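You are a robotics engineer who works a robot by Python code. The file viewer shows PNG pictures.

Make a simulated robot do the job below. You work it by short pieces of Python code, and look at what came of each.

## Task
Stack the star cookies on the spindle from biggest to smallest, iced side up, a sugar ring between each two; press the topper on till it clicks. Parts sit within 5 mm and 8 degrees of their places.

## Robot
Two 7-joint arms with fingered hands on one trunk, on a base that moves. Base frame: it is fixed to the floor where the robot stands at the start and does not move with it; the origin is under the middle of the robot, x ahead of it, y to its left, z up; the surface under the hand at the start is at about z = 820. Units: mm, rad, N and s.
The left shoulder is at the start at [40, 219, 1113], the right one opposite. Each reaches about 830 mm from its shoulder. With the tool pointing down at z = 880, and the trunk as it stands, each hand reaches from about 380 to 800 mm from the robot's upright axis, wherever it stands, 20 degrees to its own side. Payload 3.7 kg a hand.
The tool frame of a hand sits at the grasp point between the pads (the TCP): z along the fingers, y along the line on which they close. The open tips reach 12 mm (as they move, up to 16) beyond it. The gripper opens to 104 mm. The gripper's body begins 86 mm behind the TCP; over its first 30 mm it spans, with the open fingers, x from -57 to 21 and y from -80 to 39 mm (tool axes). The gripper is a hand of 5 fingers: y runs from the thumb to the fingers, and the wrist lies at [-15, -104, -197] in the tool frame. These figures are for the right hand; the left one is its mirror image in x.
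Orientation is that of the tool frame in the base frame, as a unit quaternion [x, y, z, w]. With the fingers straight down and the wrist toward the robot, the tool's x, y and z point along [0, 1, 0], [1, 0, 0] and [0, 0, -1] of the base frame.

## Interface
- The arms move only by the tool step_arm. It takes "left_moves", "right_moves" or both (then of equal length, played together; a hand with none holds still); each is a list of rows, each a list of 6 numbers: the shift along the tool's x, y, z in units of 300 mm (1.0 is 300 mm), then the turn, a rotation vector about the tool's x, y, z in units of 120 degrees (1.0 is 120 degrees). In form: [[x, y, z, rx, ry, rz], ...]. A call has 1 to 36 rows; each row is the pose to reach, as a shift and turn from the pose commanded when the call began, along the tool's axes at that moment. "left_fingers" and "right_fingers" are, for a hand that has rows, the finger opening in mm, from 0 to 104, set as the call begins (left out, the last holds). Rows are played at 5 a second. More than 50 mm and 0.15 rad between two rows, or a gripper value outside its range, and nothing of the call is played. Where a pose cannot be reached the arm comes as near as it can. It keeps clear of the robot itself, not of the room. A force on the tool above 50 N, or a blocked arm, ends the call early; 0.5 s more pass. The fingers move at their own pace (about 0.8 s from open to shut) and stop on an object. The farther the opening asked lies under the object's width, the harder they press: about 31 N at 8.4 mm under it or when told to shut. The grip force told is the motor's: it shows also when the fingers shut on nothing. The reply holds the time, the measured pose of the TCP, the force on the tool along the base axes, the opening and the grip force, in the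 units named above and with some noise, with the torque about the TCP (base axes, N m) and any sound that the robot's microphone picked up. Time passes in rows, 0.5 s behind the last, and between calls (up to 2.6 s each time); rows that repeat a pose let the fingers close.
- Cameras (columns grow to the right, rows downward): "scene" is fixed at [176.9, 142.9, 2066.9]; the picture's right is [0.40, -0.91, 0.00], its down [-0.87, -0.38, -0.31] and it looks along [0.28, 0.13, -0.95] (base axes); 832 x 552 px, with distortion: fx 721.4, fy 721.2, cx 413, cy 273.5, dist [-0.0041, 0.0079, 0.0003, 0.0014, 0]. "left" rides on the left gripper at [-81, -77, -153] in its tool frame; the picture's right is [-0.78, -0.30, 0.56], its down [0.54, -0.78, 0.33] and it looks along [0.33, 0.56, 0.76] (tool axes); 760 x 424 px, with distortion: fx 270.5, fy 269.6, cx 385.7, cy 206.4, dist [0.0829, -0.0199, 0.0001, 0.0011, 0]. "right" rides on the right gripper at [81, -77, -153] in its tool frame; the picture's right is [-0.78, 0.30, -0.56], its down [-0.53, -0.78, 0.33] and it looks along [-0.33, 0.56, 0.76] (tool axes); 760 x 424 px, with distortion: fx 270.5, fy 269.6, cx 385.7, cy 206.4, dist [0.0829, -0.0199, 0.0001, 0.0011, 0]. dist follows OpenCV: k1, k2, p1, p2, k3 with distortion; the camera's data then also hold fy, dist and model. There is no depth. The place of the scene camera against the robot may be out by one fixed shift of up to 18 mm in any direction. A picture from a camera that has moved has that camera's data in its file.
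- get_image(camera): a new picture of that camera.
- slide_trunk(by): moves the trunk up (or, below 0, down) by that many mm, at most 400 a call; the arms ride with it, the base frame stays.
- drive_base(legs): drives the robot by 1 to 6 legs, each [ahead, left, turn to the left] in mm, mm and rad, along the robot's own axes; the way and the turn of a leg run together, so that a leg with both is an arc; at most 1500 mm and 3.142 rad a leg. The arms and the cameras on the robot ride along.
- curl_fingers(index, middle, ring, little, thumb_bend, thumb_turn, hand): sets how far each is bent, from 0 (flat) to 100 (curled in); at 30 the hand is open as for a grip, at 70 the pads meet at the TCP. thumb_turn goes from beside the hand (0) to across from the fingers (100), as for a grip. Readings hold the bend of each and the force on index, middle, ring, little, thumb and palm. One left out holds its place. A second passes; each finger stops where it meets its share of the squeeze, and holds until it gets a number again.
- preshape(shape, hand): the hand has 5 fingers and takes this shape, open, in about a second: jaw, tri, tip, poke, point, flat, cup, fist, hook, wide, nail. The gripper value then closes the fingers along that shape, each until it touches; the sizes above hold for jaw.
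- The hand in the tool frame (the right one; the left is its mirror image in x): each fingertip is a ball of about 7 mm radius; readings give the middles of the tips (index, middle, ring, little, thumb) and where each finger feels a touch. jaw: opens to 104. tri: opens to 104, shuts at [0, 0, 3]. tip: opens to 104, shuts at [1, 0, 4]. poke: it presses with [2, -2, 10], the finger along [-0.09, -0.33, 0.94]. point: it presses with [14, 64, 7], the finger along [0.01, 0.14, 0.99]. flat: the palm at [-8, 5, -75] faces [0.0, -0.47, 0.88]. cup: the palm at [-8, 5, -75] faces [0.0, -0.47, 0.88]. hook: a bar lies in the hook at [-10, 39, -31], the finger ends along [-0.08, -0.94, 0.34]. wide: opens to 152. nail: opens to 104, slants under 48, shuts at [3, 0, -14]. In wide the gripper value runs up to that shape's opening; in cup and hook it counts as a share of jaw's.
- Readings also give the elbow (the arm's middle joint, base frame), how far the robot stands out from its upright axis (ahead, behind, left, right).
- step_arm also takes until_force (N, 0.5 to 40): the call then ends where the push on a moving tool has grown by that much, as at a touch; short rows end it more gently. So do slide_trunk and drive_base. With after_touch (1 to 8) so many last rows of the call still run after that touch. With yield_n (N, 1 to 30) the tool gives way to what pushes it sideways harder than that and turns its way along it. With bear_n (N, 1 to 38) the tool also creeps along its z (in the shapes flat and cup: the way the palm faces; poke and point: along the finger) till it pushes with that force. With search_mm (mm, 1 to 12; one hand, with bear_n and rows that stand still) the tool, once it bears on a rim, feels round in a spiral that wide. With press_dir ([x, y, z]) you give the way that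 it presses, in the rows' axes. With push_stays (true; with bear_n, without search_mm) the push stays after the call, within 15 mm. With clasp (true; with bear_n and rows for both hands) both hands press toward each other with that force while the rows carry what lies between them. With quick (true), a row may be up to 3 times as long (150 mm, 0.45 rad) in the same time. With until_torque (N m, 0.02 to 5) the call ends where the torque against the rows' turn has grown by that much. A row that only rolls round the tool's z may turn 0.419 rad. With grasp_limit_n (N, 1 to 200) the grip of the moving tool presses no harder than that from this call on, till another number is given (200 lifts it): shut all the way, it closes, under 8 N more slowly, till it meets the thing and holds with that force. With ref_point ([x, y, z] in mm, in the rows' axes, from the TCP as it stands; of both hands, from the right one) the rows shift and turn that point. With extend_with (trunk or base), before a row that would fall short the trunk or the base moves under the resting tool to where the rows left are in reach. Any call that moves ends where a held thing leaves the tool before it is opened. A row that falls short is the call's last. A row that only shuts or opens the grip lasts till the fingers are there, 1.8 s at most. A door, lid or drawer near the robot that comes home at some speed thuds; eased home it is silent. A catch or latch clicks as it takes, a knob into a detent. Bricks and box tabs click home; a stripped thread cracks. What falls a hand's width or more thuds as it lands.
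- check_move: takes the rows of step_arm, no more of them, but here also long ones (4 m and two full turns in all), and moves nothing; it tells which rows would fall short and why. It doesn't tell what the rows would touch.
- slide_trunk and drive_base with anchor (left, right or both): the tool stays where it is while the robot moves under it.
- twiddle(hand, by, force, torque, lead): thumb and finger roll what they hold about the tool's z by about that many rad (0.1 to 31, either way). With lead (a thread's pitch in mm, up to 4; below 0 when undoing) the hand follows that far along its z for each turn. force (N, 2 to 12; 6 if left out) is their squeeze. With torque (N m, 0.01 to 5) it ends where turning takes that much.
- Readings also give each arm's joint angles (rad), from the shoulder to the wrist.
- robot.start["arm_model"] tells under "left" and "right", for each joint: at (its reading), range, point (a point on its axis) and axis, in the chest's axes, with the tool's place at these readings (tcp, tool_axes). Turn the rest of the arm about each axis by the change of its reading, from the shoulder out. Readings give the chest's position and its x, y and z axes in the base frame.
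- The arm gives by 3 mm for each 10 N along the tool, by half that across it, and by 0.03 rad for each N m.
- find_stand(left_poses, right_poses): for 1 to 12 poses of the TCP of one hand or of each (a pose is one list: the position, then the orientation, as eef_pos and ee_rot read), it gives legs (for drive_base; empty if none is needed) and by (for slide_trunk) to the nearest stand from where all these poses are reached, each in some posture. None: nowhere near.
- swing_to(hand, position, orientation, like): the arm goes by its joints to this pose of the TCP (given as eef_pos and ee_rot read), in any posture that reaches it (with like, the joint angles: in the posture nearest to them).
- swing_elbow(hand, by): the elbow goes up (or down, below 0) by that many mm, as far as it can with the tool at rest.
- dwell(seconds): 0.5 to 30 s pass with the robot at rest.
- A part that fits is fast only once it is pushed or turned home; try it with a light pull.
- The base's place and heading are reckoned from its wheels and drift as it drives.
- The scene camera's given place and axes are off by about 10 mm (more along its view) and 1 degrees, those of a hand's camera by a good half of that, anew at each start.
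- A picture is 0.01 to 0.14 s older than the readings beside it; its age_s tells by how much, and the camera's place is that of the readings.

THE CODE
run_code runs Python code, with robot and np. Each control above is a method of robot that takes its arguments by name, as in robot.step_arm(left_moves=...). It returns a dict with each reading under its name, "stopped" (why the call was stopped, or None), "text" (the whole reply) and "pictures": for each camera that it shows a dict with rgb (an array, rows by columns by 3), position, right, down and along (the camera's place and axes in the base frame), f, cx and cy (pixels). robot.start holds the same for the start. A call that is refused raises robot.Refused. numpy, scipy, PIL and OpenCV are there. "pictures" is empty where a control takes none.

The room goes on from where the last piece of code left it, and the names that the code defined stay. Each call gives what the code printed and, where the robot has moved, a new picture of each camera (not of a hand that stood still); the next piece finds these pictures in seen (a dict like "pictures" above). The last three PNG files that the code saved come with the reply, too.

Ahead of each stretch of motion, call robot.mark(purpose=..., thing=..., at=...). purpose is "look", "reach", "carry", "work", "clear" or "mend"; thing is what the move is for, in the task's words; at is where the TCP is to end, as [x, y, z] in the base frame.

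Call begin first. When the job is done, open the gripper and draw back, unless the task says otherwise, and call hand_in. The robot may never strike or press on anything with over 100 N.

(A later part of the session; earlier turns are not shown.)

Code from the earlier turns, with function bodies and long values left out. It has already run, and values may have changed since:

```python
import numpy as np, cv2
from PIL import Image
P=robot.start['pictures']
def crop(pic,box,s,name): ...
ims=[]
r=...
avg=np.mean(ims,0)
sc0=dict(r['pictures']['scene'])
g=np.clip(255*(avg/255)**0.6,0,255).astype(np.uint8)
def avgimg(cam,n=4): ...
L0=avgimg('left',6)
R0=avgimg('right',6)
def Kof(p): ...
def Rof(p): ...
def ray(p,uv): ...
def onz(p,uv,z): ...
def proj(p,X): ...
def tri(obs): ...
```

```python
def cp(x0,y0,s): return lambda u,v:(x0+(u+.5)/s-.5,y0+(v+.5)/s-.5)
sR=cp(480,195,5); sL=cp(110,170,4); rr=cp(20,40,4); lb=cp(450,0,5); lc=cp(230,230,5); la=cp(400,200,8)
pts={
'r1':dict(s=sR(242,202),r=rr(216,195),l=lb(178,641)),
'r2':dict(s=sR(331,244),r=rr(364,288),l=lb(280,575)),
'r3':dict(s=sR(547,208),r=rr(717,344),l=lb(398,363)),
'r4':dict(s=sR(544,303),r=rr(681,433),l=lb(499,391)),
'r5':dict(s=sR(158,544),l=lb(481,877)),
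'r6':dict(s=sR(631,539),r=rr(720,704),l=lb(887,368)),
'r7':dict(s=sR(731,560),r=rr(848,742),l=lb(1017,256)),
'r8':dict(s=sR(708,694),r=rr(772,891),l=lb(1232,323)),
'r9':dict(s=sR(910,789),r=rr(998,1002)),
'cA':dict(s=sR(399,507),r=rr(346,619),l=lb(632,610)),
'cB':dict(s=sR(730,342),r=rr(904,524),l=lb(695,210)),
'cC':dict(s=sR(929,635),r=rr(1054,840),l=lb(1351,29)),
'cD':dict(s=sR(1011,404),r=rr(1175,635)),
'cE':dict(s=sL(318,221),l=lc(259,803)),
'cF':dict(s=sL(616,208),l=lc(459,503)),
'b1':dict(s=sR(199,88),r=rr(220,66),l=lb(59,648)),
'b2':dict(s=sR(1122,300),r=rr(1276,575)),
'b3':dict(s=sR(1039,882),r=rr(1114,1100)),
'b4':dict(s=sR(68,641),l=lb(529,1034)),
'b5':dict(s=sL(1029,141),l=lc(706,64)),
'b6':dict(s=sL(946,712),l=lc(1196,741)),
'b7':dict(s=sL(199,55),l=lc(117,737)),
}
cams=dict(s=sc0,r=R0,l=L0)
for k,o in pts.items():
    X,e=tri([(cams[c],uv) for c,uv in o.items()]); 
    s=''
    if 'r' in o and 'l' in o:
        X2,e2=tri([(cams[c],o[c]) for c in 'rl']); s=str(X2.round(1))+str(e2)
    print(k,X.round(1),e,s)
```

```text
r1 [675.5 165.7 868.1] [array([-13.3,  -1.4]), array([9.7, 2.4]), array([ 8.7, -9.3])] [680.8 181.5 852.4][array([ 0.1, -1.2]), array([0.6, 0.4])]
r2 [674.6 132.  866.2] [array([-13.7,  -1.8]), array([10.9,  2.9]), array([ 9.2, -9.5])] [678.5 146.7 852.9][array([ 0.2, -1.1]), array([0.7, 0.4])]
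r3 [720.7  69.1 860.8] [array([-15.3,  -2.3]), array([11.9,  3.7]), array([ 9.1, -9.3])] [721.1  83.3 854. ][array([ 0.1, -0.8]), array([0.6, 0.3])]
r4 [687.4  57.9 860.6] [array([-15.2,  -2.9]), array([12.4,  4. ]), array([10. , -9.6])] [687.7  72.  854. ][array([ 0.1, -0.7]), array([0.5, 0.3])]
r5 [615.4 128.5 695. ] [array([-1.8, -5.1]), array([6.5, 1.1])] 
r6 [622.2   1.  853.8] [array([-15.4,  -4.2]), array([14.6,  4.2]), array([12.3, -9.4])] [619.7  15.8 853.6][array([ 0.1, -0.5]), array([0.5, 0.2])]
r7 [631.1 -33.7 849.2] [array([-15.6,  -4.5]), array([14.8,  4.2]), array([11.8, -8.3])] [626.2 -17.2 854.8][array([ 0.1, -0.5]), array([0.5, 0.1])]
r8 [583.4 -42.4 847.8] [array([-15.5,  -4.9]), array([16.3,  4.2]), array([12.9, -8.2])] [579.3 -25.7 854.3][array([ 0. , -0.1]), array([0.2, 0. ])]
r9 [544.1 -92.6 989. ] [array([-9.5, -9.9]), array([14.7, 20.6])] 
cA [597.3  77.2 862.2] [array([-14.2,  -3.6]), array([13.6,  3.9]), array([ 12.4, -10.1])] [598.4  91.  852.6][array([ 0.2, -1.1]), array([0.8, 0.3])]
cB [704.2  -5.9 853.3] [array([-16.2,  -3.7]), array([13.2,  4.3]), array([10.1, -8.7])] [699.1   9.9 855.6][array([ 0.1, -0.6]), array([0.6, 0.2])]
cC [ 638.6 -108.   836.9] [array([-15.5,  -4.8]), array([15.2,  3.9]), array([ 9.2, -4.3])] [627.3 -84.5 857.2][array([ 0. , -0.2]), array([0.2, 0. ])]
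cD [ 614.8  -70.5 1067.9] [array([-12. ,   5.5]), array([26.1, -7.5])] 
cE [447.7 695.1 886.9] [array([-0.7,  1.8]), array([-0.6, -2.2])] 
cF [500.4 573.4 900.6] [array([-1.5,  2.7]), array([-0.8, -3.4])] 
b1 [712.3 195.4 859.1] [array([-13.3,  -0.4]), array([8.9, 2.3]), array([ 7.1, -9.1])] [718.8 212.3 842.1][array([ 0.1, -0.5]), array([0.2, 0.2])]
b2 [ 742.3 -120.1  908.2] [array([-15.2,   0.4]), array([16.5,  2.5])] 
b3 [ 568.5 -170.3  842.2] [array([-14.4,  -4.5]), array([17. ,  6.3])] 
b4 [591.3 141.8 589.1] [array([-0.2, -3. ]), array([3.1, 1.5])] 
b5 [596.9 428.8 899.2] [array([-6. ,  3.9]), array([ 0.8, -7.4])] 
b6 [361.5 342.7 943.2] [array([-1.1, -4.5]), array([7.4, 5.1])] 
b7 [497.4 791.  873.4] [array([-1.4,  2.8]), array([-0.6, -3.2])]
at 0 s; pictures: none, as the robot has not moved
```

```python
from scipy.optimize import least_squares
from scipy.spatial.transform import Rotation as Ro
np.set_printoptions(suppress=True,precision=2,linewidth=150)
def adj(p,d):
    # d: shift (camera axes, mm), rotvec (camera axes, deg)
    R=Rof(p); q=dict(p); q['position']=p['position']+R@d[:3]
    R2=R@Ro.from_rotvec(np.radians(d[3:6])).as_matrix()
    q['right'],q['down'],q['along']=R2.T; return q
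pts['cG']=dict(l=lc(809,634))
pts['cH']=dict(s=sL(869,222)); pts['cI']=dict(s=sL(245,472)); pts['cJ']=dict(s=sL(520,542)); pts['b8']=dict(s=sL(58,611))
names=list(pts)
def unpack(x):
    c={k:adj(cams[k],x[6*i:6*i+6]) for i,k in enumerate('srl')}
    z=dict(r=x[18],c=x[19],b=x[20])
    X={n:np.r_[x[21+2*i:23+2*i],z[n[0]]] for i,n in enumerate(names)}
    return c,z,X
def res(x):
    c,z,X=unpack(x); r=[]
    for n in names:
        for k,uv in pts[n].items(): r+=list((proj(c[k],X[n])-uv)/0.4)
    r+=list(x[0:3]/[12,12,18])+list(x[3:6]/0.8)
    for o in (6,12): r+=list(x[o:o+3]/3.5)+list(x[o+3:o+6]/0.45)
    return np.array(r)
x0=np.r_[np.zeros(18),850,850,840,np.concatenate([onz(cams[list(pts[n])[-1]],list(pts[n].values())[-1],850)[:2] for n in names])]
s=least_squares(res,x0); c,z,X=unpack(s.x)
print(s.cost,s.x[:18].reshape(3,6),z)
cov=np.linalg.inv(s.jac.T@s.jac); print(np.sqrt(np.diag(cov))[:23])
for n in names: print(n,X[n],[ (proj(c[k],X[n])-uv).round(1) for k,uv in pts[n].items()])
for zz in (830,840,850):
    b=onz(c['l'],la(686,630),zz); print(b)
    d=ray(c['l'],la(236,424))[0]; t=((b[:2]-c['l']['position'][:2])@d[:2])/(d[:2]@d[:2]); print(c['l']['position']+t*d)
print('counter',onz(c['s'],[(141,145),(92,334),(752,207),(757,410),(400,373)],825))
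print('base',onz(c['s'],[(440,500),(365,550),(545,550)],300))
```

```text
13.167522934931668 [[-11.44   6.3   15.07   0.62  -1.12  -0.39]
 [  3.1   -1.75  -0.95  -0.39   0.2   -0.09]
 [  1.3    1.8    1.32  -0.09  -0.15   0.18]] {'r': np.float64(842.7612433022115), 'c': np.float64(843.0081432908618), 'b': np.float64(833.1888529115652)}
[ 7.25  7.53 11.67  0.36  0.35  0.28  2.94  2.82  2.87  0.31  0.29  0.27  2.86  3.01  2.54  0.24  0.21  0.24  6.17  6.19  6.41  4.76  3.22]
r1 [685.48 183.07 842.76] [array([ 0. , -0.2]), array([ 0., -0.]), array([0.2, 0.2])]
r2 [683.38 147.77 842.76] [array([ 0.2, -0.1]), array([ 0. , -0.1]), array([0.1, 0.3])]
r3 [727.68  82.68 842.76] [array([0.1, 0. ]), array([0., 0.]), array([-0.1,  0.1])]
r4 [693.39  71.27 842.76] [array([ 0.1, -0.1]), array([0. , 0.2]), array([-0.1,  0.1])]
r5 [554.29 162.09 842.76] [array([0.1, 0. ]), array([-0. ,  0.1])]
r6 [623.45  13.85 842.76] [array([-0. , -0.1]), array([-0.1, -0.1]), array([ 0.1, -0.1])]
r7 [630.49 -20.26 842.76] [array([ 0.1, -0. ]), array([-0.1, -0.1]), array([0.1, 0. ])]
r8 [582.06 -28.72 842.76] [array([-0., -0.]), array([-0.1, -0.1]), array([ 0.1, -0.1])]
r9 [ 579.22 -101.56  842.76] [array([ 0. , -0.3]), array([0. , 0.2])]
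cA [601.12  91.04 843.01] [array([-0., -0.]), array([ 0. , -0.4]), array([0.4, 0.2])]
cB [705.98   7.08 843.01] [array([-0.2, -0.1]), array([0.2, 0.1]), array([-0.,  0.])]
cC [632.52 -90.53 843.01] [array([-0. ,  0.1]), array([ 0.1, -0. ]), array([-0.1, -0. ])]
cD [724.84 -90.29 843.01] [array([ 0.1, -0.2]), array([-0.1,  0.1])]
cE [451.63 751.26 843.01] [array([ 0.2, -0.2]), array([-0. ,  0.2])]
cF [513.13 629.92 843.01] [array([ 0.1, -0.2]), array([0. , 0.2])]
b1 [724.37 214.07 833.19] [array([-0. ,  0.1]), array([-0.1,  0.1]), array([-0.2, -0.4])]
b2 [ 782.58 -115.94  833.19] [array([-0.,  0.]), array([ 0., -0.])]
b3 [ 568.84 -152.81  833.19] [array([-0.4,  0.1]), array([ 0.3, -0. ])]
b4 [511.68 177.34 833.19] [array([0. , 0.2]), array([-0.1, -0. ])]
b5 [623.28 474.83 833.19] [array([0.2, 0.1]), array([-0.3,  0.1])]
b6 [365.26 391.39 833.19] [array([-0.5,  0.7]), array([-0.1, -0.5])]
b7 [503.31 850.36 833.19] [array([-0.1,  0. ]), array([ 0.1, -0.1])]
cG [423.18 493.65 843.01] [array([-0., -0.])]
cH [553.86 521.57 843.01] [array([-0., -0.])]
cI [333.82 720.18 843.01] [array([0., 0.])]
cJ [355.96 593.07 843.01] [array([-0., -0.])]
b8 [245.74 767.3  833.19] [array([-0.,  0.])]
[467.04 308.41 830.  ]
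[ 467.09  308.35 1016.4 ]
[464.72 306.51 840.  ]
[ 464.77  306.45 1022.  ]
[462.4  304.61 850.  ]
[ 462.45  304.56 1027.61]
counter [[ 561.38  929.92  825.  ]
 [ 204.62  812.17  825.  ]
 [ 912.07 -169.48  825.  ]
 [ 556.62 -280.54  825.  ]
 [ 366.37  288.86  825.  ]]
base [[ 219.33  137.97  300.  ]
 [  49.25  248.9   300.  ]
 [ 219.45 -121.34  300.  ]]
at 0 s; pictures: none, as the robot has not moved
```

```python
from scipy.ndimage import map_coordinates, gaussian_filter
C0={k:v for k,v in c.items()}; X0=dict(X); x_ba0=s.x.copy()
def star(cx,cy,z,ro,ri,yaw,n=8,t0=0.1,t1=0.9):
    V=[np.array([cx+(ro if i%2==0 else ri)*np.cos(yaw+i*np.pi/5),cy+(ro if i%2==0 else ri)*np.sin(yaw+i*np.pi/5),z]) for i in range(10)]
    return np.array([V[i]*(1-t)+V[(i+1)%10]*t for i in range(10) for t in np.linspace(t0,t1,n)])
def white(p,sig=0.7):
    a=p['rgb'].astype(float); g=a[...,2]*0.7+a[...,1]*0.3
    return gaussian_filter(g,sig)-gaussian_filter(g,sig+1.5)
def samp(im,uv): return map_coordinates(im,[uv[...,1],uv[...,0]],order=1,mode='nearest')
from scipy.optimize import minimize
def fitstar(ps,xy,z):
    W=[white(p) for p in ps]; best=[]
    def sc(v):
        P_=star(v[0],v[1],z,v[2],v[2]*v[3],v[4]); return -sum(np.clip(samp(w,proj(p,P_)),-10,25).mean() for w,p in zip(W,ps))
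    for ro in np.arange(16,70,2):
        for yaw in np.radians(np.arange(0,72,4)):
            v=[xy[0],xy[1],ro,0.56,yaw]; best.append((sc(v),v))
    v=min(best,key=lambda a:a[0])[1]
    r=minimize(sc,v,method='Nelder-Mead',options=dict(initial_simplex=np.array([v]+[np.array(v)+np.eye(5)[i]*[1,1,1,.03,.04][i] for i in range(5)]),xatol=.005,fatol=1e-3))
    return r.x,r.fun
ST={}
for n in names:
    if n[0]!='c': continue
    for k in pts[n]:
        v,f=fitstar([C0[k]],X0[n],843); print(n,k,v[:4],np.degrees(v[4]).round(1)%72,round(f,1))
        ST[n,k]=v
# sheet rectified
src=np.float32([[250+133/4,587/4],[250+1294/4,704/4],[250+1497/4,24/4],[250+20/4,-90/4]])
src=np.float32([[250+711/4,632/4],[250+1273/4,692/4],[250+1312/4,556/4],[250+716/4,503/4]])
H=cv2.getPerspectiveTransform(src,np.float32([[0,500],[1500,500],[1500,0],[0,0]]))
Image.fromarray(cv2.warpPerspective(g,H,(1500,500),flags=cv2.INTER_CUBIC)).save('a.png')
```

```text
cA s [601.31  91.14  43.66   0.58] 19.7 -22.2
cA r [601.24  90.65  44.08   0.58] 19.8 -24.9
cA l [601.52  91.46  44.36   0.57] 19.5 -23.6
cB s [705.94   7.06  28.38   0.61] 27.3 -22.6
cB r [706.06   6.65  29.18   0.57] 27.5 -24.0
cB l [706.39   6.98  29.06   0.58] 27.0 -22.1
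cC s [632.35 -90.8   23.25   0.61] 50.7 -22.6
cC r [632.7  -90.84  24.15   0.59] 50.6 -24.0
cC l [633.2  -90.37  24.14   0.57] 52.3 -17.1
cD s [724.8  -90.39  18.26   0.62] 69.0 -22.0
cD r [725.48 -90.19  18.99   0.59] 69.1 -22.6
cE s [451.29 751.62  63.57   0.58] 17.7 -22.9
cE l [452.23 752.17  63.72   0.59] 17.6 -18.1
cF s [513.12 629.83  47.95   0.6 ] 1.0 -21.6
cF l [514.04 630.29  48.93   0.59] 1.6 -11.4
cG l [423.27 493.77  58.57   0.59] 17.7 -9.9
cH s [553.92 521.55  34.07   0.58] 32.2 -20.9
cI s [334.01 719.92  53.61   0.57] 2.3 -20.9
cJ s [355.64 592.86  39.69   0.55] 16.4 -17.3
at 0 s; pictures: a.png
```

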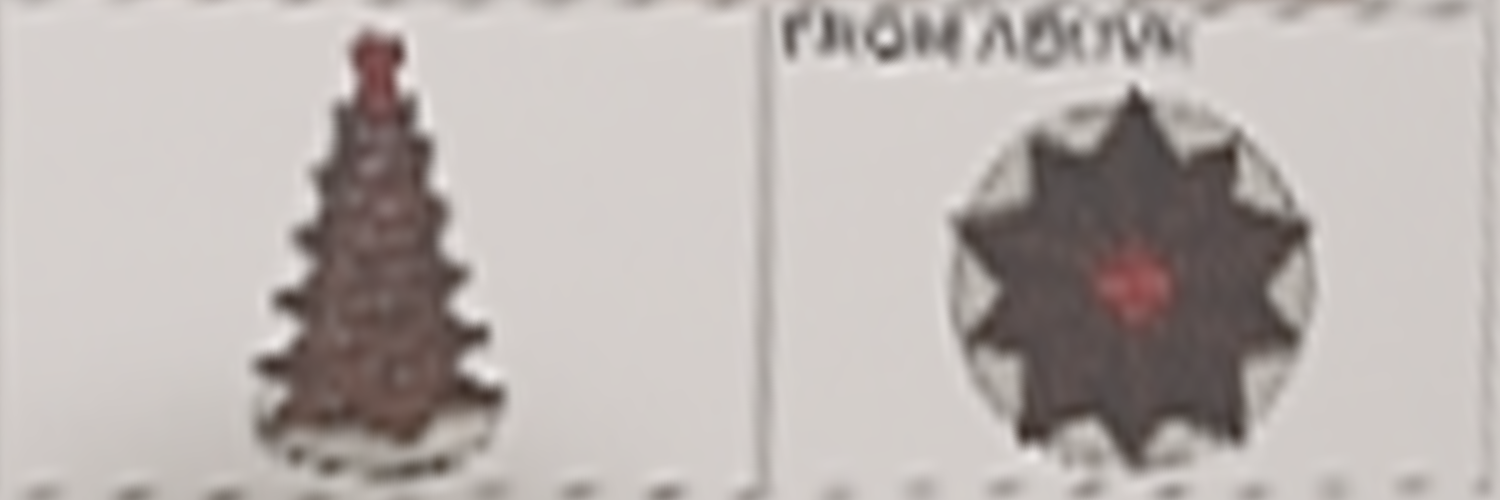

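```python
AM=robot.start['arm_model']
def fk(h,q,full=False):
    m=AM[h]; R=np.eye(3); t=np.zeros(3); P_=[];A_=[]
    for i in range(7):
        a=np.array(m['axis'][i]);a=a/np.linalg.norm(a); p=np.array(m['point'][i])
        P_.append(R@p+t);A_.append(R@a)
        Ri=Ro.from_rotvec(a*(q[i]-m['at'][i])).as_matrix()
        t=t+R@(p-Ri@p); R=R@Ri
    T=R@np.array(m['tcp'])+t; RT=R@np.array(m['tool_axes']).T
    return (T,RT,np.array(P_),np.array(A_)) if full else (T,RT)
def ik(h,pos,R,q0=None,it=80):
    m=AM[h]; lo,hi=np.array(m['range']).T; q=np.array(m['at'] if q0 is None else q0,float); mid=(lo+hi)/2; w=(hi-lo)/2
    for k in range(it):
        T,RT,P_,A_=fk(h,q,True)
        e=np.r_[(pos-T)/300,Ro.from_matrix(R@RT.T).as_rotvec()]
        J=np.r_[np.cross(A_,T-P_).T/300,A_.T]
        Jp=J.T@np.linalg.inv(J@J.T+1e-3*np.eye(6))
        gq=-((q-mid)/w)**5/w*0.3*(k<it-10)
        dq=Jp@e+(np.eye(7)-np.linalg.pinv(J)@J)@gq
        dq*=min(1,0.3/np.abs(dq).max()+1e-9) if np.abs(dq).max()>0 else 1
        q=np.clip(q+dq,lo,hi)
    T,RT,P_,A_=fk(h,q,True)
    return q,np.linalg.norm(pos-T)+100*np.linalg.norm(Ro.from_matrix(R@RT.T).as_rotvec()),np.minimum(q-lo,hi-q).min(),P_[3]
RD=np.array([[0,1,0],[1,0,0],[0,0,-1.]])
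SG=dict(right=1,left=-1)
def Rz(a): return Ro.from_euler('z',a,degrees=True).as_matrix()
def ori(h,yaw,tilt):
    # yaw: heading of tool y; tilt: world up in the tool frame = (sg*sin,0,-cos)
    return Rz(yaw)@RD@Ro.from_euler('y',SG[h]*tilt,degrees=True).as_matrix()
print(ori('right',0,25).T@[0,0,1],ori('left',0,25).T@[0,0,1])
PHI=17.9
def toC(p): return Rz(-PHI)@np.array(p,float)
for n in names: print(n,toC(X0[n]).round(0),end='; ')
print()
def table(h,p,tilt,base,zc):
    s=''
    for yaw in range(-90,91,15):
        q,e,mg,el=ik(h,np.array([p[0]-base[0],p[1]-base[1],p[2]-zc]),ori(h,yaw,tilt),it=50)
        s+=(' %4.2f'%mg if e<2 else '   --')
    return s
print('yaw            ',''.join('%5d'%y for y in range(-90,91,15)))
sp=toC([465,307,0])
for base,zc in [((40,130),1200)]:
    print(base,zc)
    for h,ns in (('left',['cE','cG','cI','cH']),('right',['r1','r3','r5','r9','cD'])):
        for zz in (1040,845): print(h,'sp',zz,'\t',table(h,[sp[0],sp[1],zz],25,base,zc))
        for n in ns: print(h,n,'\t',table(h,toC(X0[n]),25,base,zc))
```

```text
[ 0.42  0.   -0.91] [-0.42  0.   -0.91]
r1 [709. -36. 843.]; r2 [696. -69. 843.]; r3 [ 718. -145.  843.]; r4 [ 682. -145.  843.]; r5 [577. -16. 843.]; r6 [ 598. -178.  843.]; r7 [ 594. -213.  843.]; r8 [ 545. -206.  843.]; r9 [ 520. -275.  843.]; cA [600. -98. 843.]; cB [ 674. -210.  843.]; cC [ 574. -281.  843.]; cD [ 662. -309.  843.]; cE [661. 576. 843.]; cF [682. 442. 843.]; b1 [755. -19. 833.]; b2 [ 709. -351.  833.]; b3 [ 494. -320.  833.]; b4 [541.  11. 833.]; b5 [739. 260. 833.]; b6 [468. 260. 833.]; b7 [740. 654. 833.]; cG [554. 340. 843.]; cH [687. 326. 843.]; cI [539. 583. 843.]; cJ [521. 455. 843.]; b8 [470. 655. 833.]; 
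yaw               -90  -75  -60  -45  -30  -15    0   15   30   45   60   75   90
(40, 130) 1200
left sp 1040 	  0.36 0.52 0.64 0.73 0.76 0.63 0.54 0.49 0.34 0.23 0.22 0.01   --
left sp 845 	  0.49 0.65 0.76 0.83 0.88 0.81 0.72 0.68 0.53 0.33 0.17 0.05   --
left cE 	    --   --   --   --   --   -- 0.31 0.79 1.02 1.16 0.99 0.79 0.61
left cG 	  0.18 0.43 0.60 0.78 0.96 0.92 0.78 0.67 0.61 0.59 0.40 0.20 0.07
left cI 	    --   --   --   -- 0.60 0.84 1.11 1.09 0.93 0.82 0.76 0.70 0.45
left cH 	    --   --   --   -- 0.30 0.80 0.91 0.92 0.90 0.82 0.64 0.48 0.37
right sp 1040 	    --   --   --   -- 0.11 0.32 0.49 0.60 0.66 0.65 0.60 0.50 0.36
right sp 845 	  0.00 0.11 0.23 0.36 0.51 0.61 0.66 0.69 0.69 0.67 0.62 0.53 0.37
right r1 	  0.32 0.44 0.54 0.62 0.68 0.70 0.70 0.64   --   --   --   --   --
right r3 	  0.49 0.59 0.68 0.74 0.79 0.80 0.66   --   --   --   --   --   --
right r5 	  0.18 0.29 0.40 0.55 0.70 0.74 0.83 0.89 0.82 0.71 0.57 0.42   --
right r9 	  0.38 0.53 0.60 0.65 0.74 0.87 0.88 0.76 0.61 0.45 0.28   --   --
right cD 	  0.62 0.76 0.90 0.98 1.02 0.83 0.42   --   --   --   --   --   --
at 0 s; pictures: none, as the robot has not moved
```

```python
print('yaw            ',''.join('%5d'%y for y in range(-90,91,15)))
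for base,zc in [((60,130),1112),((60,130),1170)]:
    print(base,zc)
    for h,ns in (('left',['cE','cG','cI','cJ']),('right',['r1','r3','r5','r9','cD'])):
        for zz in (1045,845): print(h,'sp',zz,'\t',table(h,[sp[0],sp[1],zz],25,base,zc))
        for n in ns: print(h,n,'\t',table(h,toC(X0[n]),25,base,zc))
sa=cp(250,0,4); lb2=cp(0,0,4)
for nm,a,b in [('heart in final',sa(856,540),lb2(1026,103)),('grid',sa(711,632),lb2(1137,483)),('grid2',sa(716,503),lb2(848,272))]:
    X_,e=tri([(C0['s'],a),(C0['l'],b)]); print(nm,toC(X_),e)
for zz in (900,950,1000): print([toC(onz(C0['s'],uv,zz)) for uv in (sa(88,600),sa(1397,728))])
```

```text
yaw               -90  -75  -60  -45  -30  -15    0   15   30   45   60   75   90
(60, 130) 1112
left sp 1045 	  0.31 0.46 0.57 0.65 0.69 0.61 0.52 0.48 0.41 0.36 0.26 0.09   --
left sp 845 	  0.48 0.62 0.75 0.84 0.72 0.60 0.51 0.47 0.30 0.09   -- 0.00   --
left cE 	    --   --   --   --   -- 0.33 0.83 1.01 1.05 0.96 0.79 0.58 0.39
left cG 	  0.28 0.42 0.56 0.71 0.86 0.71 0.56 0.46 0.39 0.38 0.18   --   --
left cI 	    --   -- 0.13 0.36 0.56 0.79 1.06 0.88 0.73 0.62 0.56 0.54 0.31
left cJ 	  0.19 0.31 0.45 0.61 0.80 0.79 0.63 0.49 0.38 0.32 0.30 0.18   --
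right sp 1045 	    --   --   -- 0.23 0.32 0.39 0.49 0.57 0.61 0.60 0.55 0.45 0.31
right sp 845 	    --   -- 0.04 0.10 0.23 0.41 0.56 0.64 0.75 0.74 0.68 0.59 0.46
right r1 	  0.20 0.29 0.41 0.56 0.70 0.78 0.79 0.78 0.71   --   --   --   --
right r3 	  0.30 0.40 0.53 0.67 0.78 0.84 0.82 0.74   --   --   --   --   --
right r5 	  0.05 0.12 0.16 0.26 0.44 0.53 0.62 0.73 0.71 0.63 0.53 0.41 0.26
right r9 	  0.13 0.26 0.39 0.44 0.54 0.67 0.76 0.69 0.57 0.43 0.28 0.14 0.01
right cD 	  0.37 0.50 0.65 0.77 0.83 0.81 0.73 0.43   --   --   --   --   --
(60, 130) 1170
left sp 1045 	  0.37 0.51 0.62 0.70 0.69 0.56 0.47 0.43 0.35 0.30 0.17   --   --
left sp 845 	  0.51 0.66 0.80 0.89 0.80 0.68 0.59 0.55 0.42 0.21 0.04   --   --
left cE 	    --   --   --   --   --   -- 0.70 1.00 1.17 1.08 0.90 0.69 0.50
left cG 	  0.31 0.46 0.61 0.77 0.94 0.78 0.65 0.54 0.48 0.46 0.29 0.08   --
left cI 	    --   --   -- 0.39 0.61 0.85 1.12 0.96 0.81 0.70 0.64 0.62 0.39
left cJ 	  0.22 0.35 0.50 0.67 0.87 0.86 0.71 0.57 0.47 0.41 0.39 0.28 0.05
right sp 1045 	    --   --   --   -- 0.18 0.32 0.47 0.58 0.63 0.64 0.59 0.50 0.37
right sp 845 	    -- 0.05 0.15 0.26 0.39 0.56 0.64 0.72 0.73 0.72 0.68 0.61 0.49
right r1 	  0.32 0.42 0.55 0.66 0.72 0.75 0.76 0.74 0.55   --   --   --   --
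right r3 	  0.42 0.53 0.67 0.79 0.84 0.86 0.85 0.59   --   --   --   --   --
right r5 	  0.13 0.22 0.30 0.43 0.57 0.61 0.70 0.82 0.78 0.68 0.57 0.44 0.28
right r9 	  0.28 0.43 0.48 0.53 0.62 0.75 0.83 0.74 0.60 0.46 0.31 0.16   --
right cD 	  0.50 0.64 0.79 0.91 0.96 0.92 0.75   --   --   --   --   --   --
heart in final [ 701.47   95.95 1188.22] [array([0.1, 0. ]), array([-0.1,  0.2])]
grid [ 690.41  144.53 1133.41] [array([-0.4,  0. ]), array([ 0.3, -0.6])]
grid2 [ 705.93  144.54 1196.  ] [array([-0.3,  0. ]), array([ 0.3, -0.5])]
[array([798.79, 436.75, 900.  ]), array([ 798.57, -146.6 ,  900.  ])]
[array([773.2, 421.8, 950. ]), array([ 772.98, -136.19,  950.  ])]
[array([ 747.6 ,  406.86, 1000.  ]), array([ 747.4 , -125.79, 1000.  ])]
at 0 s; pictures: none, as the robot has not moved
```

```python
print('yaw            ',''.join('%5d'%y for y in range(-90,91,15)))
for base,zc in [((15,140),1112)]:
    print(base,zc)
    for h,ns in (('left',['cE','cF','cH','cI']),('right',['r1','r2','r3','r4','cB','cD'])):
        for zz in (1045,845): print(h,'sp',zz,'\t',table(h,[sp[0],sp[1],zz],25,base,zc))
        for n in ns: print(h,n,'\t',table(h,toC(X0[n]),25,base,zc))
for zz in (1080,1100,1120,1140):
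    print(zz,'scene top-front',toC(onz(C0['s'],sa(1397,728),zz)),'left',toC(onz(C0['l'],lb2(1400,275),zz)),toC(onz(C0['l'],lb2(1400,310),zz)))
print('wall',toC(onz(C0['s'],(634,450),0)),toC(onz(C0['s'],(634,487),0)),toC(onz(C0['s'],(752,207),820)),toC(onz(C0['r'],(383,153),820)))
crop(g,(560,380,832,552),4,'a.png')
crop(L0,(260,0,460,200),5,'b.png')
```

```text
yaw               -90  -75  -60  -45  -30  -15    0   15   30   45   60   75   90
(15, 140) 1112
left sp 1045 	  0.18 0.39 0.54 0.64 0.69 0.68 0.62 0.52 0.41 0.34 0.30 0.21 0.09
left sp 845 	  0.39 0.57 0.72 0.81 0.86 0.79 0.70 0.60 0.40 0.19 0.02   --   --
left cE 	    --   --   --   --   --   -- 0.44 0.85 1.04 0.97 0.81 0.63 0.47
left cF 	    --   --   --   --   -- 0.51 0.89 1.01 0.95 0.81 0.63 0.46 0.32
left cH 	    --   --   --   -- 0.24 0.80 0.90 0.92 0.85 0.68 0.51 0.36 0.26
left cI 	    --   --   -- 0.10 0.52 0.74 0.96 1.01 0.86 0.75 0.70 0.53 0.30
right sp 1045 	    --   --   -- 0.18 0.26 0.38 0.50 0.58 0.60 0.58 0.50 0.37 0.16
right sp 845 	    --   -- 0.06 0.17 0.33 0.51 0.66 0.72 0.72 0.70 0.65 0.54 0.36
right r1 	  0.34 0.44 0.55 0.64 0.69 0.72 0.71 0.58   --   --   --   --   --
right r2 	  0.32 0.41 0.53 0.67 0.75 0.78 0.78 0.67   --   --   --   --   --
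right r3 	  0.47 0.55 0.67 0.76 0.80 0.81 0.60   --   --   --   --   --   --
right r4 	  0.34 0.44 0.56 0.70 0.81 0.85 0.83 0.60   --   --   --   --   --
right cB 	  0.39 0.49 0.62 0.75 0.84 0.85 0.80 0.30   --   --   --   --   --
right cD 	  0.50 0.61 0.74 0.84 0.89 0.79 0.29   --   --   --   --   --   --
1080 scene top-front [ 706.46 -109.14 1080.  ] left [ 750.33   56.88 1080.  ] [ 738.4    65.36 1080.  ]
1100 scene top-front [ 696.22 -104.98 1100.  ] left [ 712.46   62.25 1100.  ] [ 701.91   69.75 1100.  ]
1120 scene top-front [ 685.99 -100.82 1120.  ] left [ 674.6    67.62 1120.  ] [ 665.42   74.15 1120.  ]
1140 scene top-front [ 675.75  -96.65 1140.  ] left [ 636.74   73.   1140.  ] [ 628.93   78.55 1140.  ]
wall [ 451.57 -458.02    0.  ] [ 353.22 -459.89    0.  ] [ 818.3  -443.79  820.  ] [ 824.15 -446.5   820.  ]
at 0 s; pictures: a.png, b.png
```

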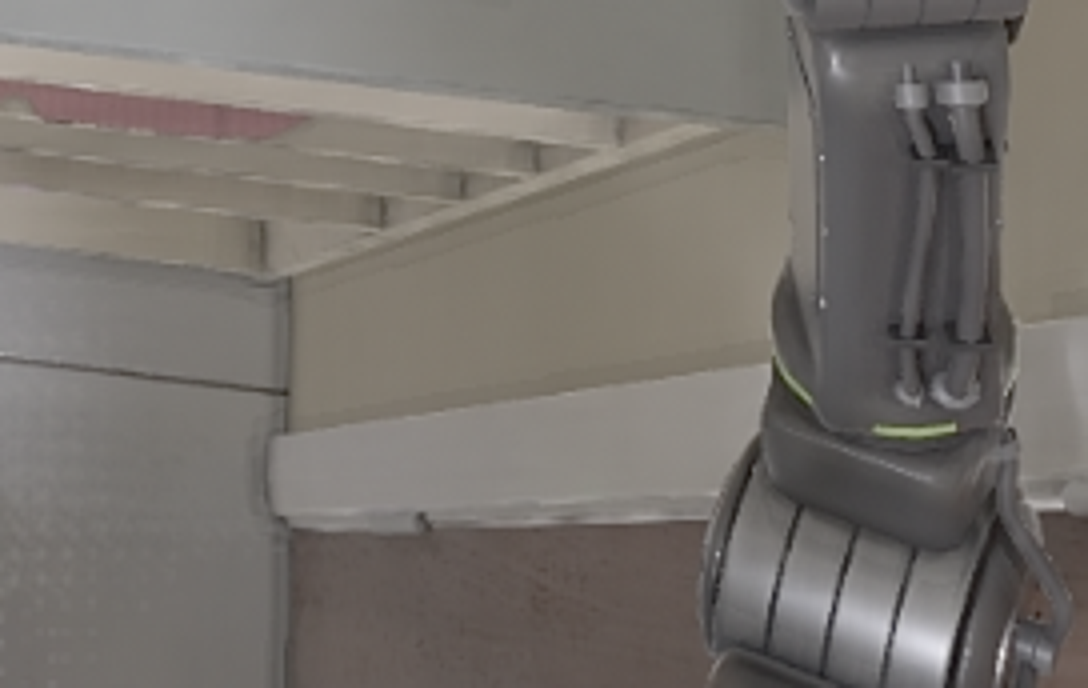

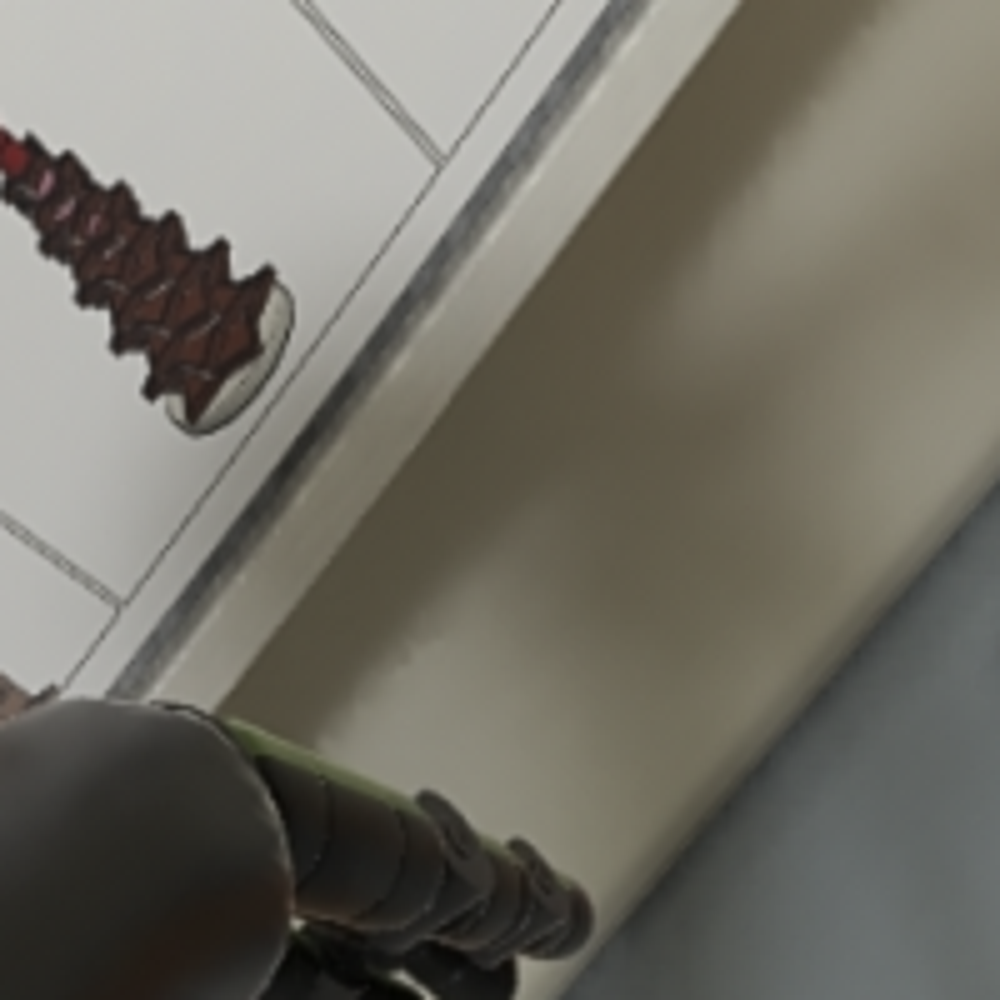

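```python
def show(r,hands=('left','right'),more=False):
    print('t',r['time'],'stopped',r['stopped'])
    for h in hands:
        print(h,np.array(r[h+'_eef_pos']),'F',np.array(r[h+'_contact_force']),'T',r[h+'_ft_torque'],'gap',r[h+'_finger_gap'],'grip',r[h+'_grip_force'],'ff',r[h+'_finger forces'])
        if more: print('   tips',r[h+'_fingertips'],'bend',r[h+'_bend'],'\n   q',r[h+'_joint angles'],'elbow',r[h+'_elbow'],'rot',r[h+'_ee_rot'])
robot.mark(purpose='reach',thing='biggest star cookie',at=[452,751,845])
r=robot.preshape(shape='tip',hand='left')
r=robot.preshape(shape='tip',hand='right')
th=np.radians(PHI); d=Rz(PHI)@[3,140,0]-np.array([2.9,-1,0])
V=np.array([[np.sin(th),-(1-np.cos(th))],[1-np.cos(th),np.sin(th)]])/th
u=np.linalg.solve(V,d[:2]); print(d,u)
r=robot.drive_base(legs=[[float(u[0]),float(u[1]),float(th)]])
print(r['text'])
last=r
```

```text
[-43.08 135.15   0.  ] [-21.61 140.77]
time: 3.8
left_eef_pos: [284.3, 567.0, 1104.7]
left_ee_rot: [0.585, 0.811, -0.001, 0.0]
left_contact_force: [-0.1, 0.1, -0.8]
left_ft_torque: [-0.01, -0.01, -0.03]
left_finger_gap: 103.8
left_grip_force: 0.0
left_shape: tip
left_bend: [30.0, 93.0, 95.0, 96.0, 30.0, 97.0]
left_finger forces: [0.0, 0.1, 0.0, 0.1, 0.0, 0.0]
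left_fingertips: [[0.8, 58.3, 1.7], [8.8, -3.8, -46.7], [25.1, -6.9, -55.1], [35.4, -7.9, -60.7], [-0.6, -60.0, 2.6]]
left_joint angles: [1.321, 0.984, -0.513, 1.976, 1.232, -1.958, 0.675]
left_elbow: [21.3, 659.0, 1087.0]
right_eef_pos: [552.6, 205.0, 1071.9]
right_ee_rot: [0.586, 0.81, -0.001, 0.0]
right_contact_force: [-0.2, -0.3, -0.6]
right_ft_torque: [-0.05, 0.01, 0.0]
right_finger_gap: 103.9
right_grip_force: 0.1
right_shape: tip
right_bend: [30.0, 93.0, 95.0, 96.0, 30.0, 97.0]
right_finger forces: [0.0, 0.1, 0.0, 0.1, 0.0, 0.0]
right_fingertips: [[0.1, 58.5, 1.7], [-8.4, -3.5, -47.3], [-25.8, -7.0, -55.3], [-35.8, -8.4, -62.6], [-0.2, -59.5, 1.6]]
right_joint angles: [1.304, 0.197, -0.525, 1.494, 0.499, -1.972, 0.541]
right_elbow: [371.9, -14.9, 1049.1]
trunk travel left (down, up): [-350.0, 121.0]
robot x, y, heading: [-42.6, 135.3, 0.319]
stands out: [655.0, 373.0, 559.0, 341.0]
chest position: [-39.7, 137.8, 1111.3]
chest axes: [[0.9497, 0.3132, -0.0022], [-0.3132, 0.9497, -0.0015], [0.0016, 0.0021, 1.0]]
at 4 s; pictures: scene, right, left
```

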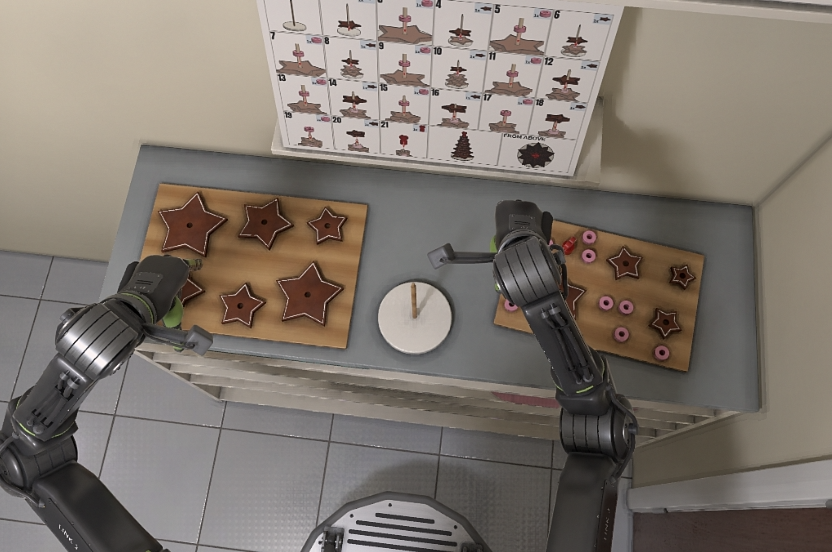

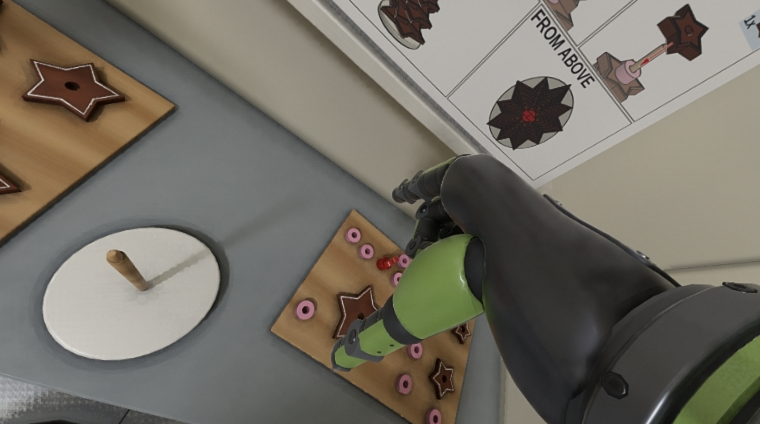

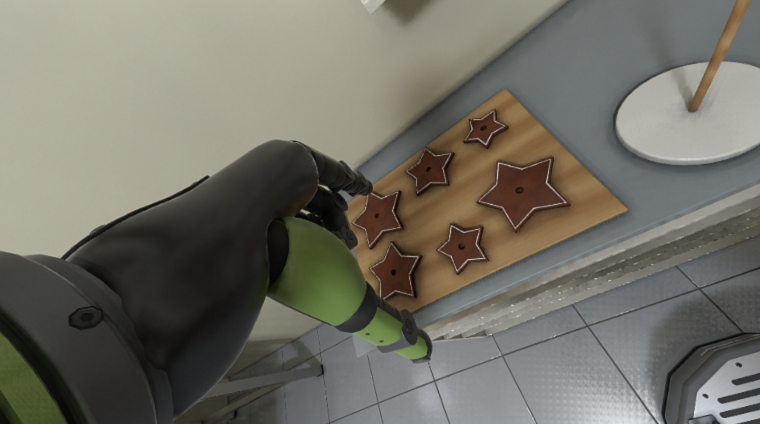

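```python
sc1=avgimg('scene',6); L1=avgimg('left',6); R1=avgimg('right',6)
def fproj(p,X):
    c=(np.asarray(X)-p['position'])@np.stack([p['right'],p['down'],p['along']],1)
    x=c[...,0]/c[...,2]; y=c[...,1]/c[...,2]; k1,k2,p1,p2,k3=p['dist']; r2=x*x+y*y
    d=1+k1*r2+k2*r2*r2
    u=p['f']*(x*d+2*p1*x*y+p2*(r2+2*x*x))+p['cx']; v=p['fy']*(y*d+p1*(r2+2*y*y)+2*p2*x*y)+p['cy']
    bad=(c[...,2]<10)|(r2>3.0)
    return np.stack([np.where(bad,-999,u),np.where(bad,-999,v)],-1)
def starpts(x,y,z,ro,ri,yaw,T):
    # T: parameter in [0,10)
    i=np.floor(T).astype(int); t=(T-i)[:,None]
    def V(i): 
        r=np.where(i%2==0,ro,ri); return np.stack([x+r*np.cos(yaw+i*np.pi/5),y+r*np.sin(yaw+i*np.pi/5),np.full(len(i),z)],1)
    return V(i)*(1-t)+V(i+1)*t
def circ(x,y,z,r,T): return np.stack([x+r*np.cos(T),y+r*np.sin(T),np.full(len(T),z)],1)
TS=(np.arange(10)[:,None]+np.array([.25,.42,.58,.75])).ravel(); TC=np.arange(16)*np.pi/8
def sampc(p,uv,ch):
    return map_coordinates(ch,[uv[...,1],uv[...,0]],order=3,mode='nearest',prefilter=False)
def chans(p):
    if '_ch' not in p:
        a=p['rgb'].astype(float); p['_ch']=dict(R=a[...,0],G=a[...,1],B=a[...,2])
    return p['_ch']
def measure(p,f,T,kind,rng=2.5):
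    uv=fproj(p,f(T)); uv2=fproj(p,f(T+0.01)); t=uv2-uv; t/=np.linalg.norm(t,axis=1,keepdims=True)+1e-9
    n=np.stack([-t[:,1],t[:,0]],1)  # outward for ccw curves seen from above
    H,W=p['rgb'].shape[:2]; ok=(uv[:,0]>4)&(uv[:,0]<W-5)&(uv[:,1]>4)&(uv[:,1]<H-5)
    S=np.arange(-rng-2,rng+2.01,0.25); ch=chans(p)
    G=uv[:,None,None,:]+S[None,:,None,None]*n[:,None,None,:]+np.array([-.7,0,.7])[None,None,:,None]*t[:,None,None,:]
    Rr,Gg,Bb=[sampc(p,G,ch[k]).mean(2) for k in 'RGB']
    out=[]
    for j in np.where(ok)[0]:
        if kind=='ice':
            y=Bb[j]*.5+Gg[j]*.5; e=y[6:-6]-np.maximum(y[:-12],y[12:])*0.0-(y[:-12]+y[12:])/2; s=S[6:-6]
            k=np.argmax(e)
            if k==0 or k==len(e)-1 or e[k]<8: continue
            kk=max(k+6-9,0)
            if not Rr[j,kk]>1.25*Gg[j,kk] : continue
        else:
            y=Bb[j]*.6+Rr[j]*.4 if kind in('rout','rin') else (Rr[j] if kind=='hole' else Bb[j]); sg={'rout':-1,'rin':1,'hole':1,'plate':-1}[kind]
            e=sg*(y[6:]-y[:-6]); s=S[3:-3]; m=np.abs(s)<=rng+.3; k=np.argmax(np.where(m,e,-99))
            if k==0 or k==len(e)-1 or e[k]<(6 if kind=='hole' else 10) or not(m[k-1] and m[k+1]): continue
            kk=int(np.clip(k+3+sg*6,0,len(S)-1))
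            if kind in('rout','rin') and not(Rr[j,kk]>1.15*Gg[j,kk] and Bb[j,kk]>1.02*Gg[j,kk] and Rr[j,kk]>90): continue
            if kind=='hole' and not Rr[j,kk]>1.3*Gg[j,kk]: continue
            if kind=='plate' and not Bb[j,kk]>110: continue
        den=e[k-1]-2*e[k]+e[k+1]; ds=s[k]+0.25*(0.5*(e[k-1]-e[k+1])/den if den<0 else 0)
        out.append((T[j],*(uv[j]+ds*n[j]),*n[j]))
    return np.array(out).reshape(-1,5)
ORDER=['cE','cG','cI','cF','cA','cJ','cH','cB','cC','cD']; RINGS=['r%d'%i for i in range(1,10)]
PAR={}; PRI={}
def addp(k,v,sd=None):
    PAR[k]=np.atleast_1d(np.array(v,float)); 
    if sd is not None: PRI[k]=(np.zeros(len(PAR[k])),np.array(sd,float))
addp('s',x_ba0[0:6],[12,12,18,.8,.8,.8]); addp('r',x_ba0[6:12],[3.5]*3+[.45]*3); addp('l',x_ba0[12:18],[3.5]*3+[.45]*3)
addp('drift',[0,0,0],[6,6,.6])
addp('zi',843.5); addp('zr',842.8); addp('rr',[13,5]); addp('plate',[465,307,836,68])
for i,n in enumerate(ORDER):
    v=ST[n,list(pts[n])[0]]; addp(n,[v[0],v[1],np.degrees(v[4])%72,63.6-4.95*i,(63.6-4.95*i)*.58])
for n in RINGS: addp(n,X0[n][:2])
VIEWS=[]
def addview(p,cam,ep,objs):
    k='v%d'%len(VIEWS); VIEWS.append(dict(p=p,cam=cam,ep=ep,objs=list(objs),k=k,M=[]))
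    if cam!='s': addp(k,np.zeros(6),[.4]*3+[.08]*3)
    return VIEWS[-1]
def camof(v,PAR=PAR):
    d=PAR[v['cam']]+(PAR[v['k']] if v['k'] in PAR else 0)
    q=adj(v['p'],d)
    if v['ep']==0:
        dr=PAR['drift']; R=Rz(dr[2]); q['position']=R@q['position']+[dr[0],dr[1],0]
        for a in('right','down','along'): q[a]=R@q[a]
    return q
def curve(n,kind,PAR=PAR):
    a=PAR[n]
    if kind=='ice': return lambda T: starpts(a[0],a[1],PAR['zi'][0],a[3],a[4],np.radians(a[2]),T)
    if kind=='rout': return lambda T: circ(a[0],a[1],PAR['zr'][0],PAR['rr'][0],T)
    if kind=='rin': return lambda T: circ(a[0],a[1],PAR['zr'][0],PAR['rr'][1],T)
    if kind=='plate': return lambda T: circ(a[0],a[1],a[2],a[3],T)
def remeasure(v,rng=2.5):
    chans(v['p']); q=camof(v); v['M']=[]
    for n in v['objs']:
        for kind,T in {'c':[('ice',TS)],'r':[('rout',TC),('rin',TC[::2])],'p':[('plate',np.arange(40)*np.pi/20)]}[n[0]]:
            m=measure(q,curve(n,kind),T,kind,rng if kind!='rin' else min(rng,1.5))
            if len(m)>=0.3*len(T): v['M'].append((n,kind,m))
def vres(v,PAR=PAR):
    q=camof(v,PAR); r=[np.zeros(0)]
    for n,kind,m in v['M']:
        r.append(((fproj(q,curve(n,kind,PAR)(m[:,0]))-m[:,1:3])*m[:,3:5]).sum(1)/(0.5 if kind=='ice' else 0.9))
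    return np.concatenate(r)
def solve(keys=None,views=None,iters=4):
    views=VIEWS if views is None else views
    keys=[k for k in PAR if (k[0]!='v' or any(v['k']==k for v in views))] if keys is None else keys
    off=np.cumsum([0]+[len(PAR[k]) for k in keys]); ix=dict(zip(keys,off)); N=off[-1]
    for it in range(iters):
        Hm=np.eye(N)*1e-6; gv=np.zeros(N)
        for v in views:
            r0=vres(v)
            if len(r0)==0: continue
            w=1/(1+(r0/1.0)**2)
            use=[k for k in keys if k in (v['cam'],v['k'],'zi','zr','rr') or (k=='drift' and v['ep']==0) or any(k==m[0] for m in v['M'])]
            cols=[];J=[]
            for k in use:
                for j in range(len(PAR[k])):
                    PAR[k][j]+=1e-3; J.append((vres(v)-r0)/1e-3); PAR[k][j]-=1e-3; cols.append(ix[k]+j)
            if not cols: continue
            J=np.array(J).T; Hm[np.ix_(cols,cols)]+=J.T@(J*w[:,None]); gv[cols]+=J.T@(w*r0)
        for k in keys:
            sl=slice(ix[k],ix[k]+len(PAR[k]))
            if k in PRI: Hm[sl,sl]+=np.diag(1/PRI[k][1]**2); gv[sl]+=(PAR[k]-PRI[k][0])/PRI[k][1]**2
            else: Hm[sl,sl]+=np.eye(len(PAR[k]))*1e-3
        dx=-np.linalg.solve(Hm,gv)
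        for k in keys: PAR[k]+=dx[ix[k]:ix[k]+len(PAR[k])]
    sd=np.sqrt(np.diag(np.linalg.inv(Hm)))
    return {k:sd[ix[k]:ix[k]+len(PAR[k])] for k in keys}
ALL=ORDER+RINGS+['plate']
addview(sc0,'s',0,ALL); addview(L0,'l',0,ALL); addview(R0,'r',0,ALL); addview(sc1,'s',0,ALL)
for it in range(3):
    for v in VIEWS: remeasure(v)
    sd=solve()
addview(L1,'l',1,ALL); addview(R1,'r',1,ALL)
def overlay(v,box,s,name,extra=()):
    q=camof(v); im=np.array(Image.fromarray(v['p']['rgb']).crop(box).resize((int((box[2]-box[0])*s),int((box[3]-box[1])*s)),Image.BICUBIC))
    def dot(uv,col):
        for a in np.atleast_2d(uv):
            if a[0]>-900: cv2.circle(im,(int(round((a[0]-box[0]+.5)*s-.5)),int(round((a[1]-box[1]+.5)*s-.5))),1,col,-1)
    for n in v['objs']:
        for kind,T in {'c':[('ice',np.arange(0,10,.25))],'r':[('rout',TC),('rin',TC)],'p':[('plate',np.arange(40)*np.pi/20)]}[n[0]]:
            dot(fproj(q,curve(n,kind)(T)),(0,255,0))
    for X in extra: dot(fproj(q,np.atleast_2d(X)),(0,255,255))
    Image.fromarray(im).save(name)
for k in ['s','r','l','zi','zr','rr','plate']: print(k,PAR[k],sd[k])
overlay(VIEWS[4],(330,40,760,320),3.5,'a.png'); overlay(VIEWS[5],(0,30,500,424),3,'b.png'); overlay(VIEWS[3],(130,170,720,380),2.7,'c.png')
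```

```text
s [-9.49 11.02 15.19  0.79 -1.22 -0.42] [4.97 4.73 9.4  0.21 0.22 0.27]
r [ 3.04 -1.65 -0.72 -0.53  0.09 -0.04] [2.78 2.61 2.68 0.24 0.21 0.25]
l [ 0.72  1.69  1.31 -0.26  0.01  0.18] [2.63 2.78 2.47 0.19 0.15 0.23]
zi [842.26] [5.04]
zr [841.89] [5.06]
rr [11.78  4.7 ] [0.14 0.1 ]
plate [463.04 306.25 838.86  64.06] [5.16 5.32 5.71 0.76]
at 4 s; pictures: a.png, b.png, c.png
```

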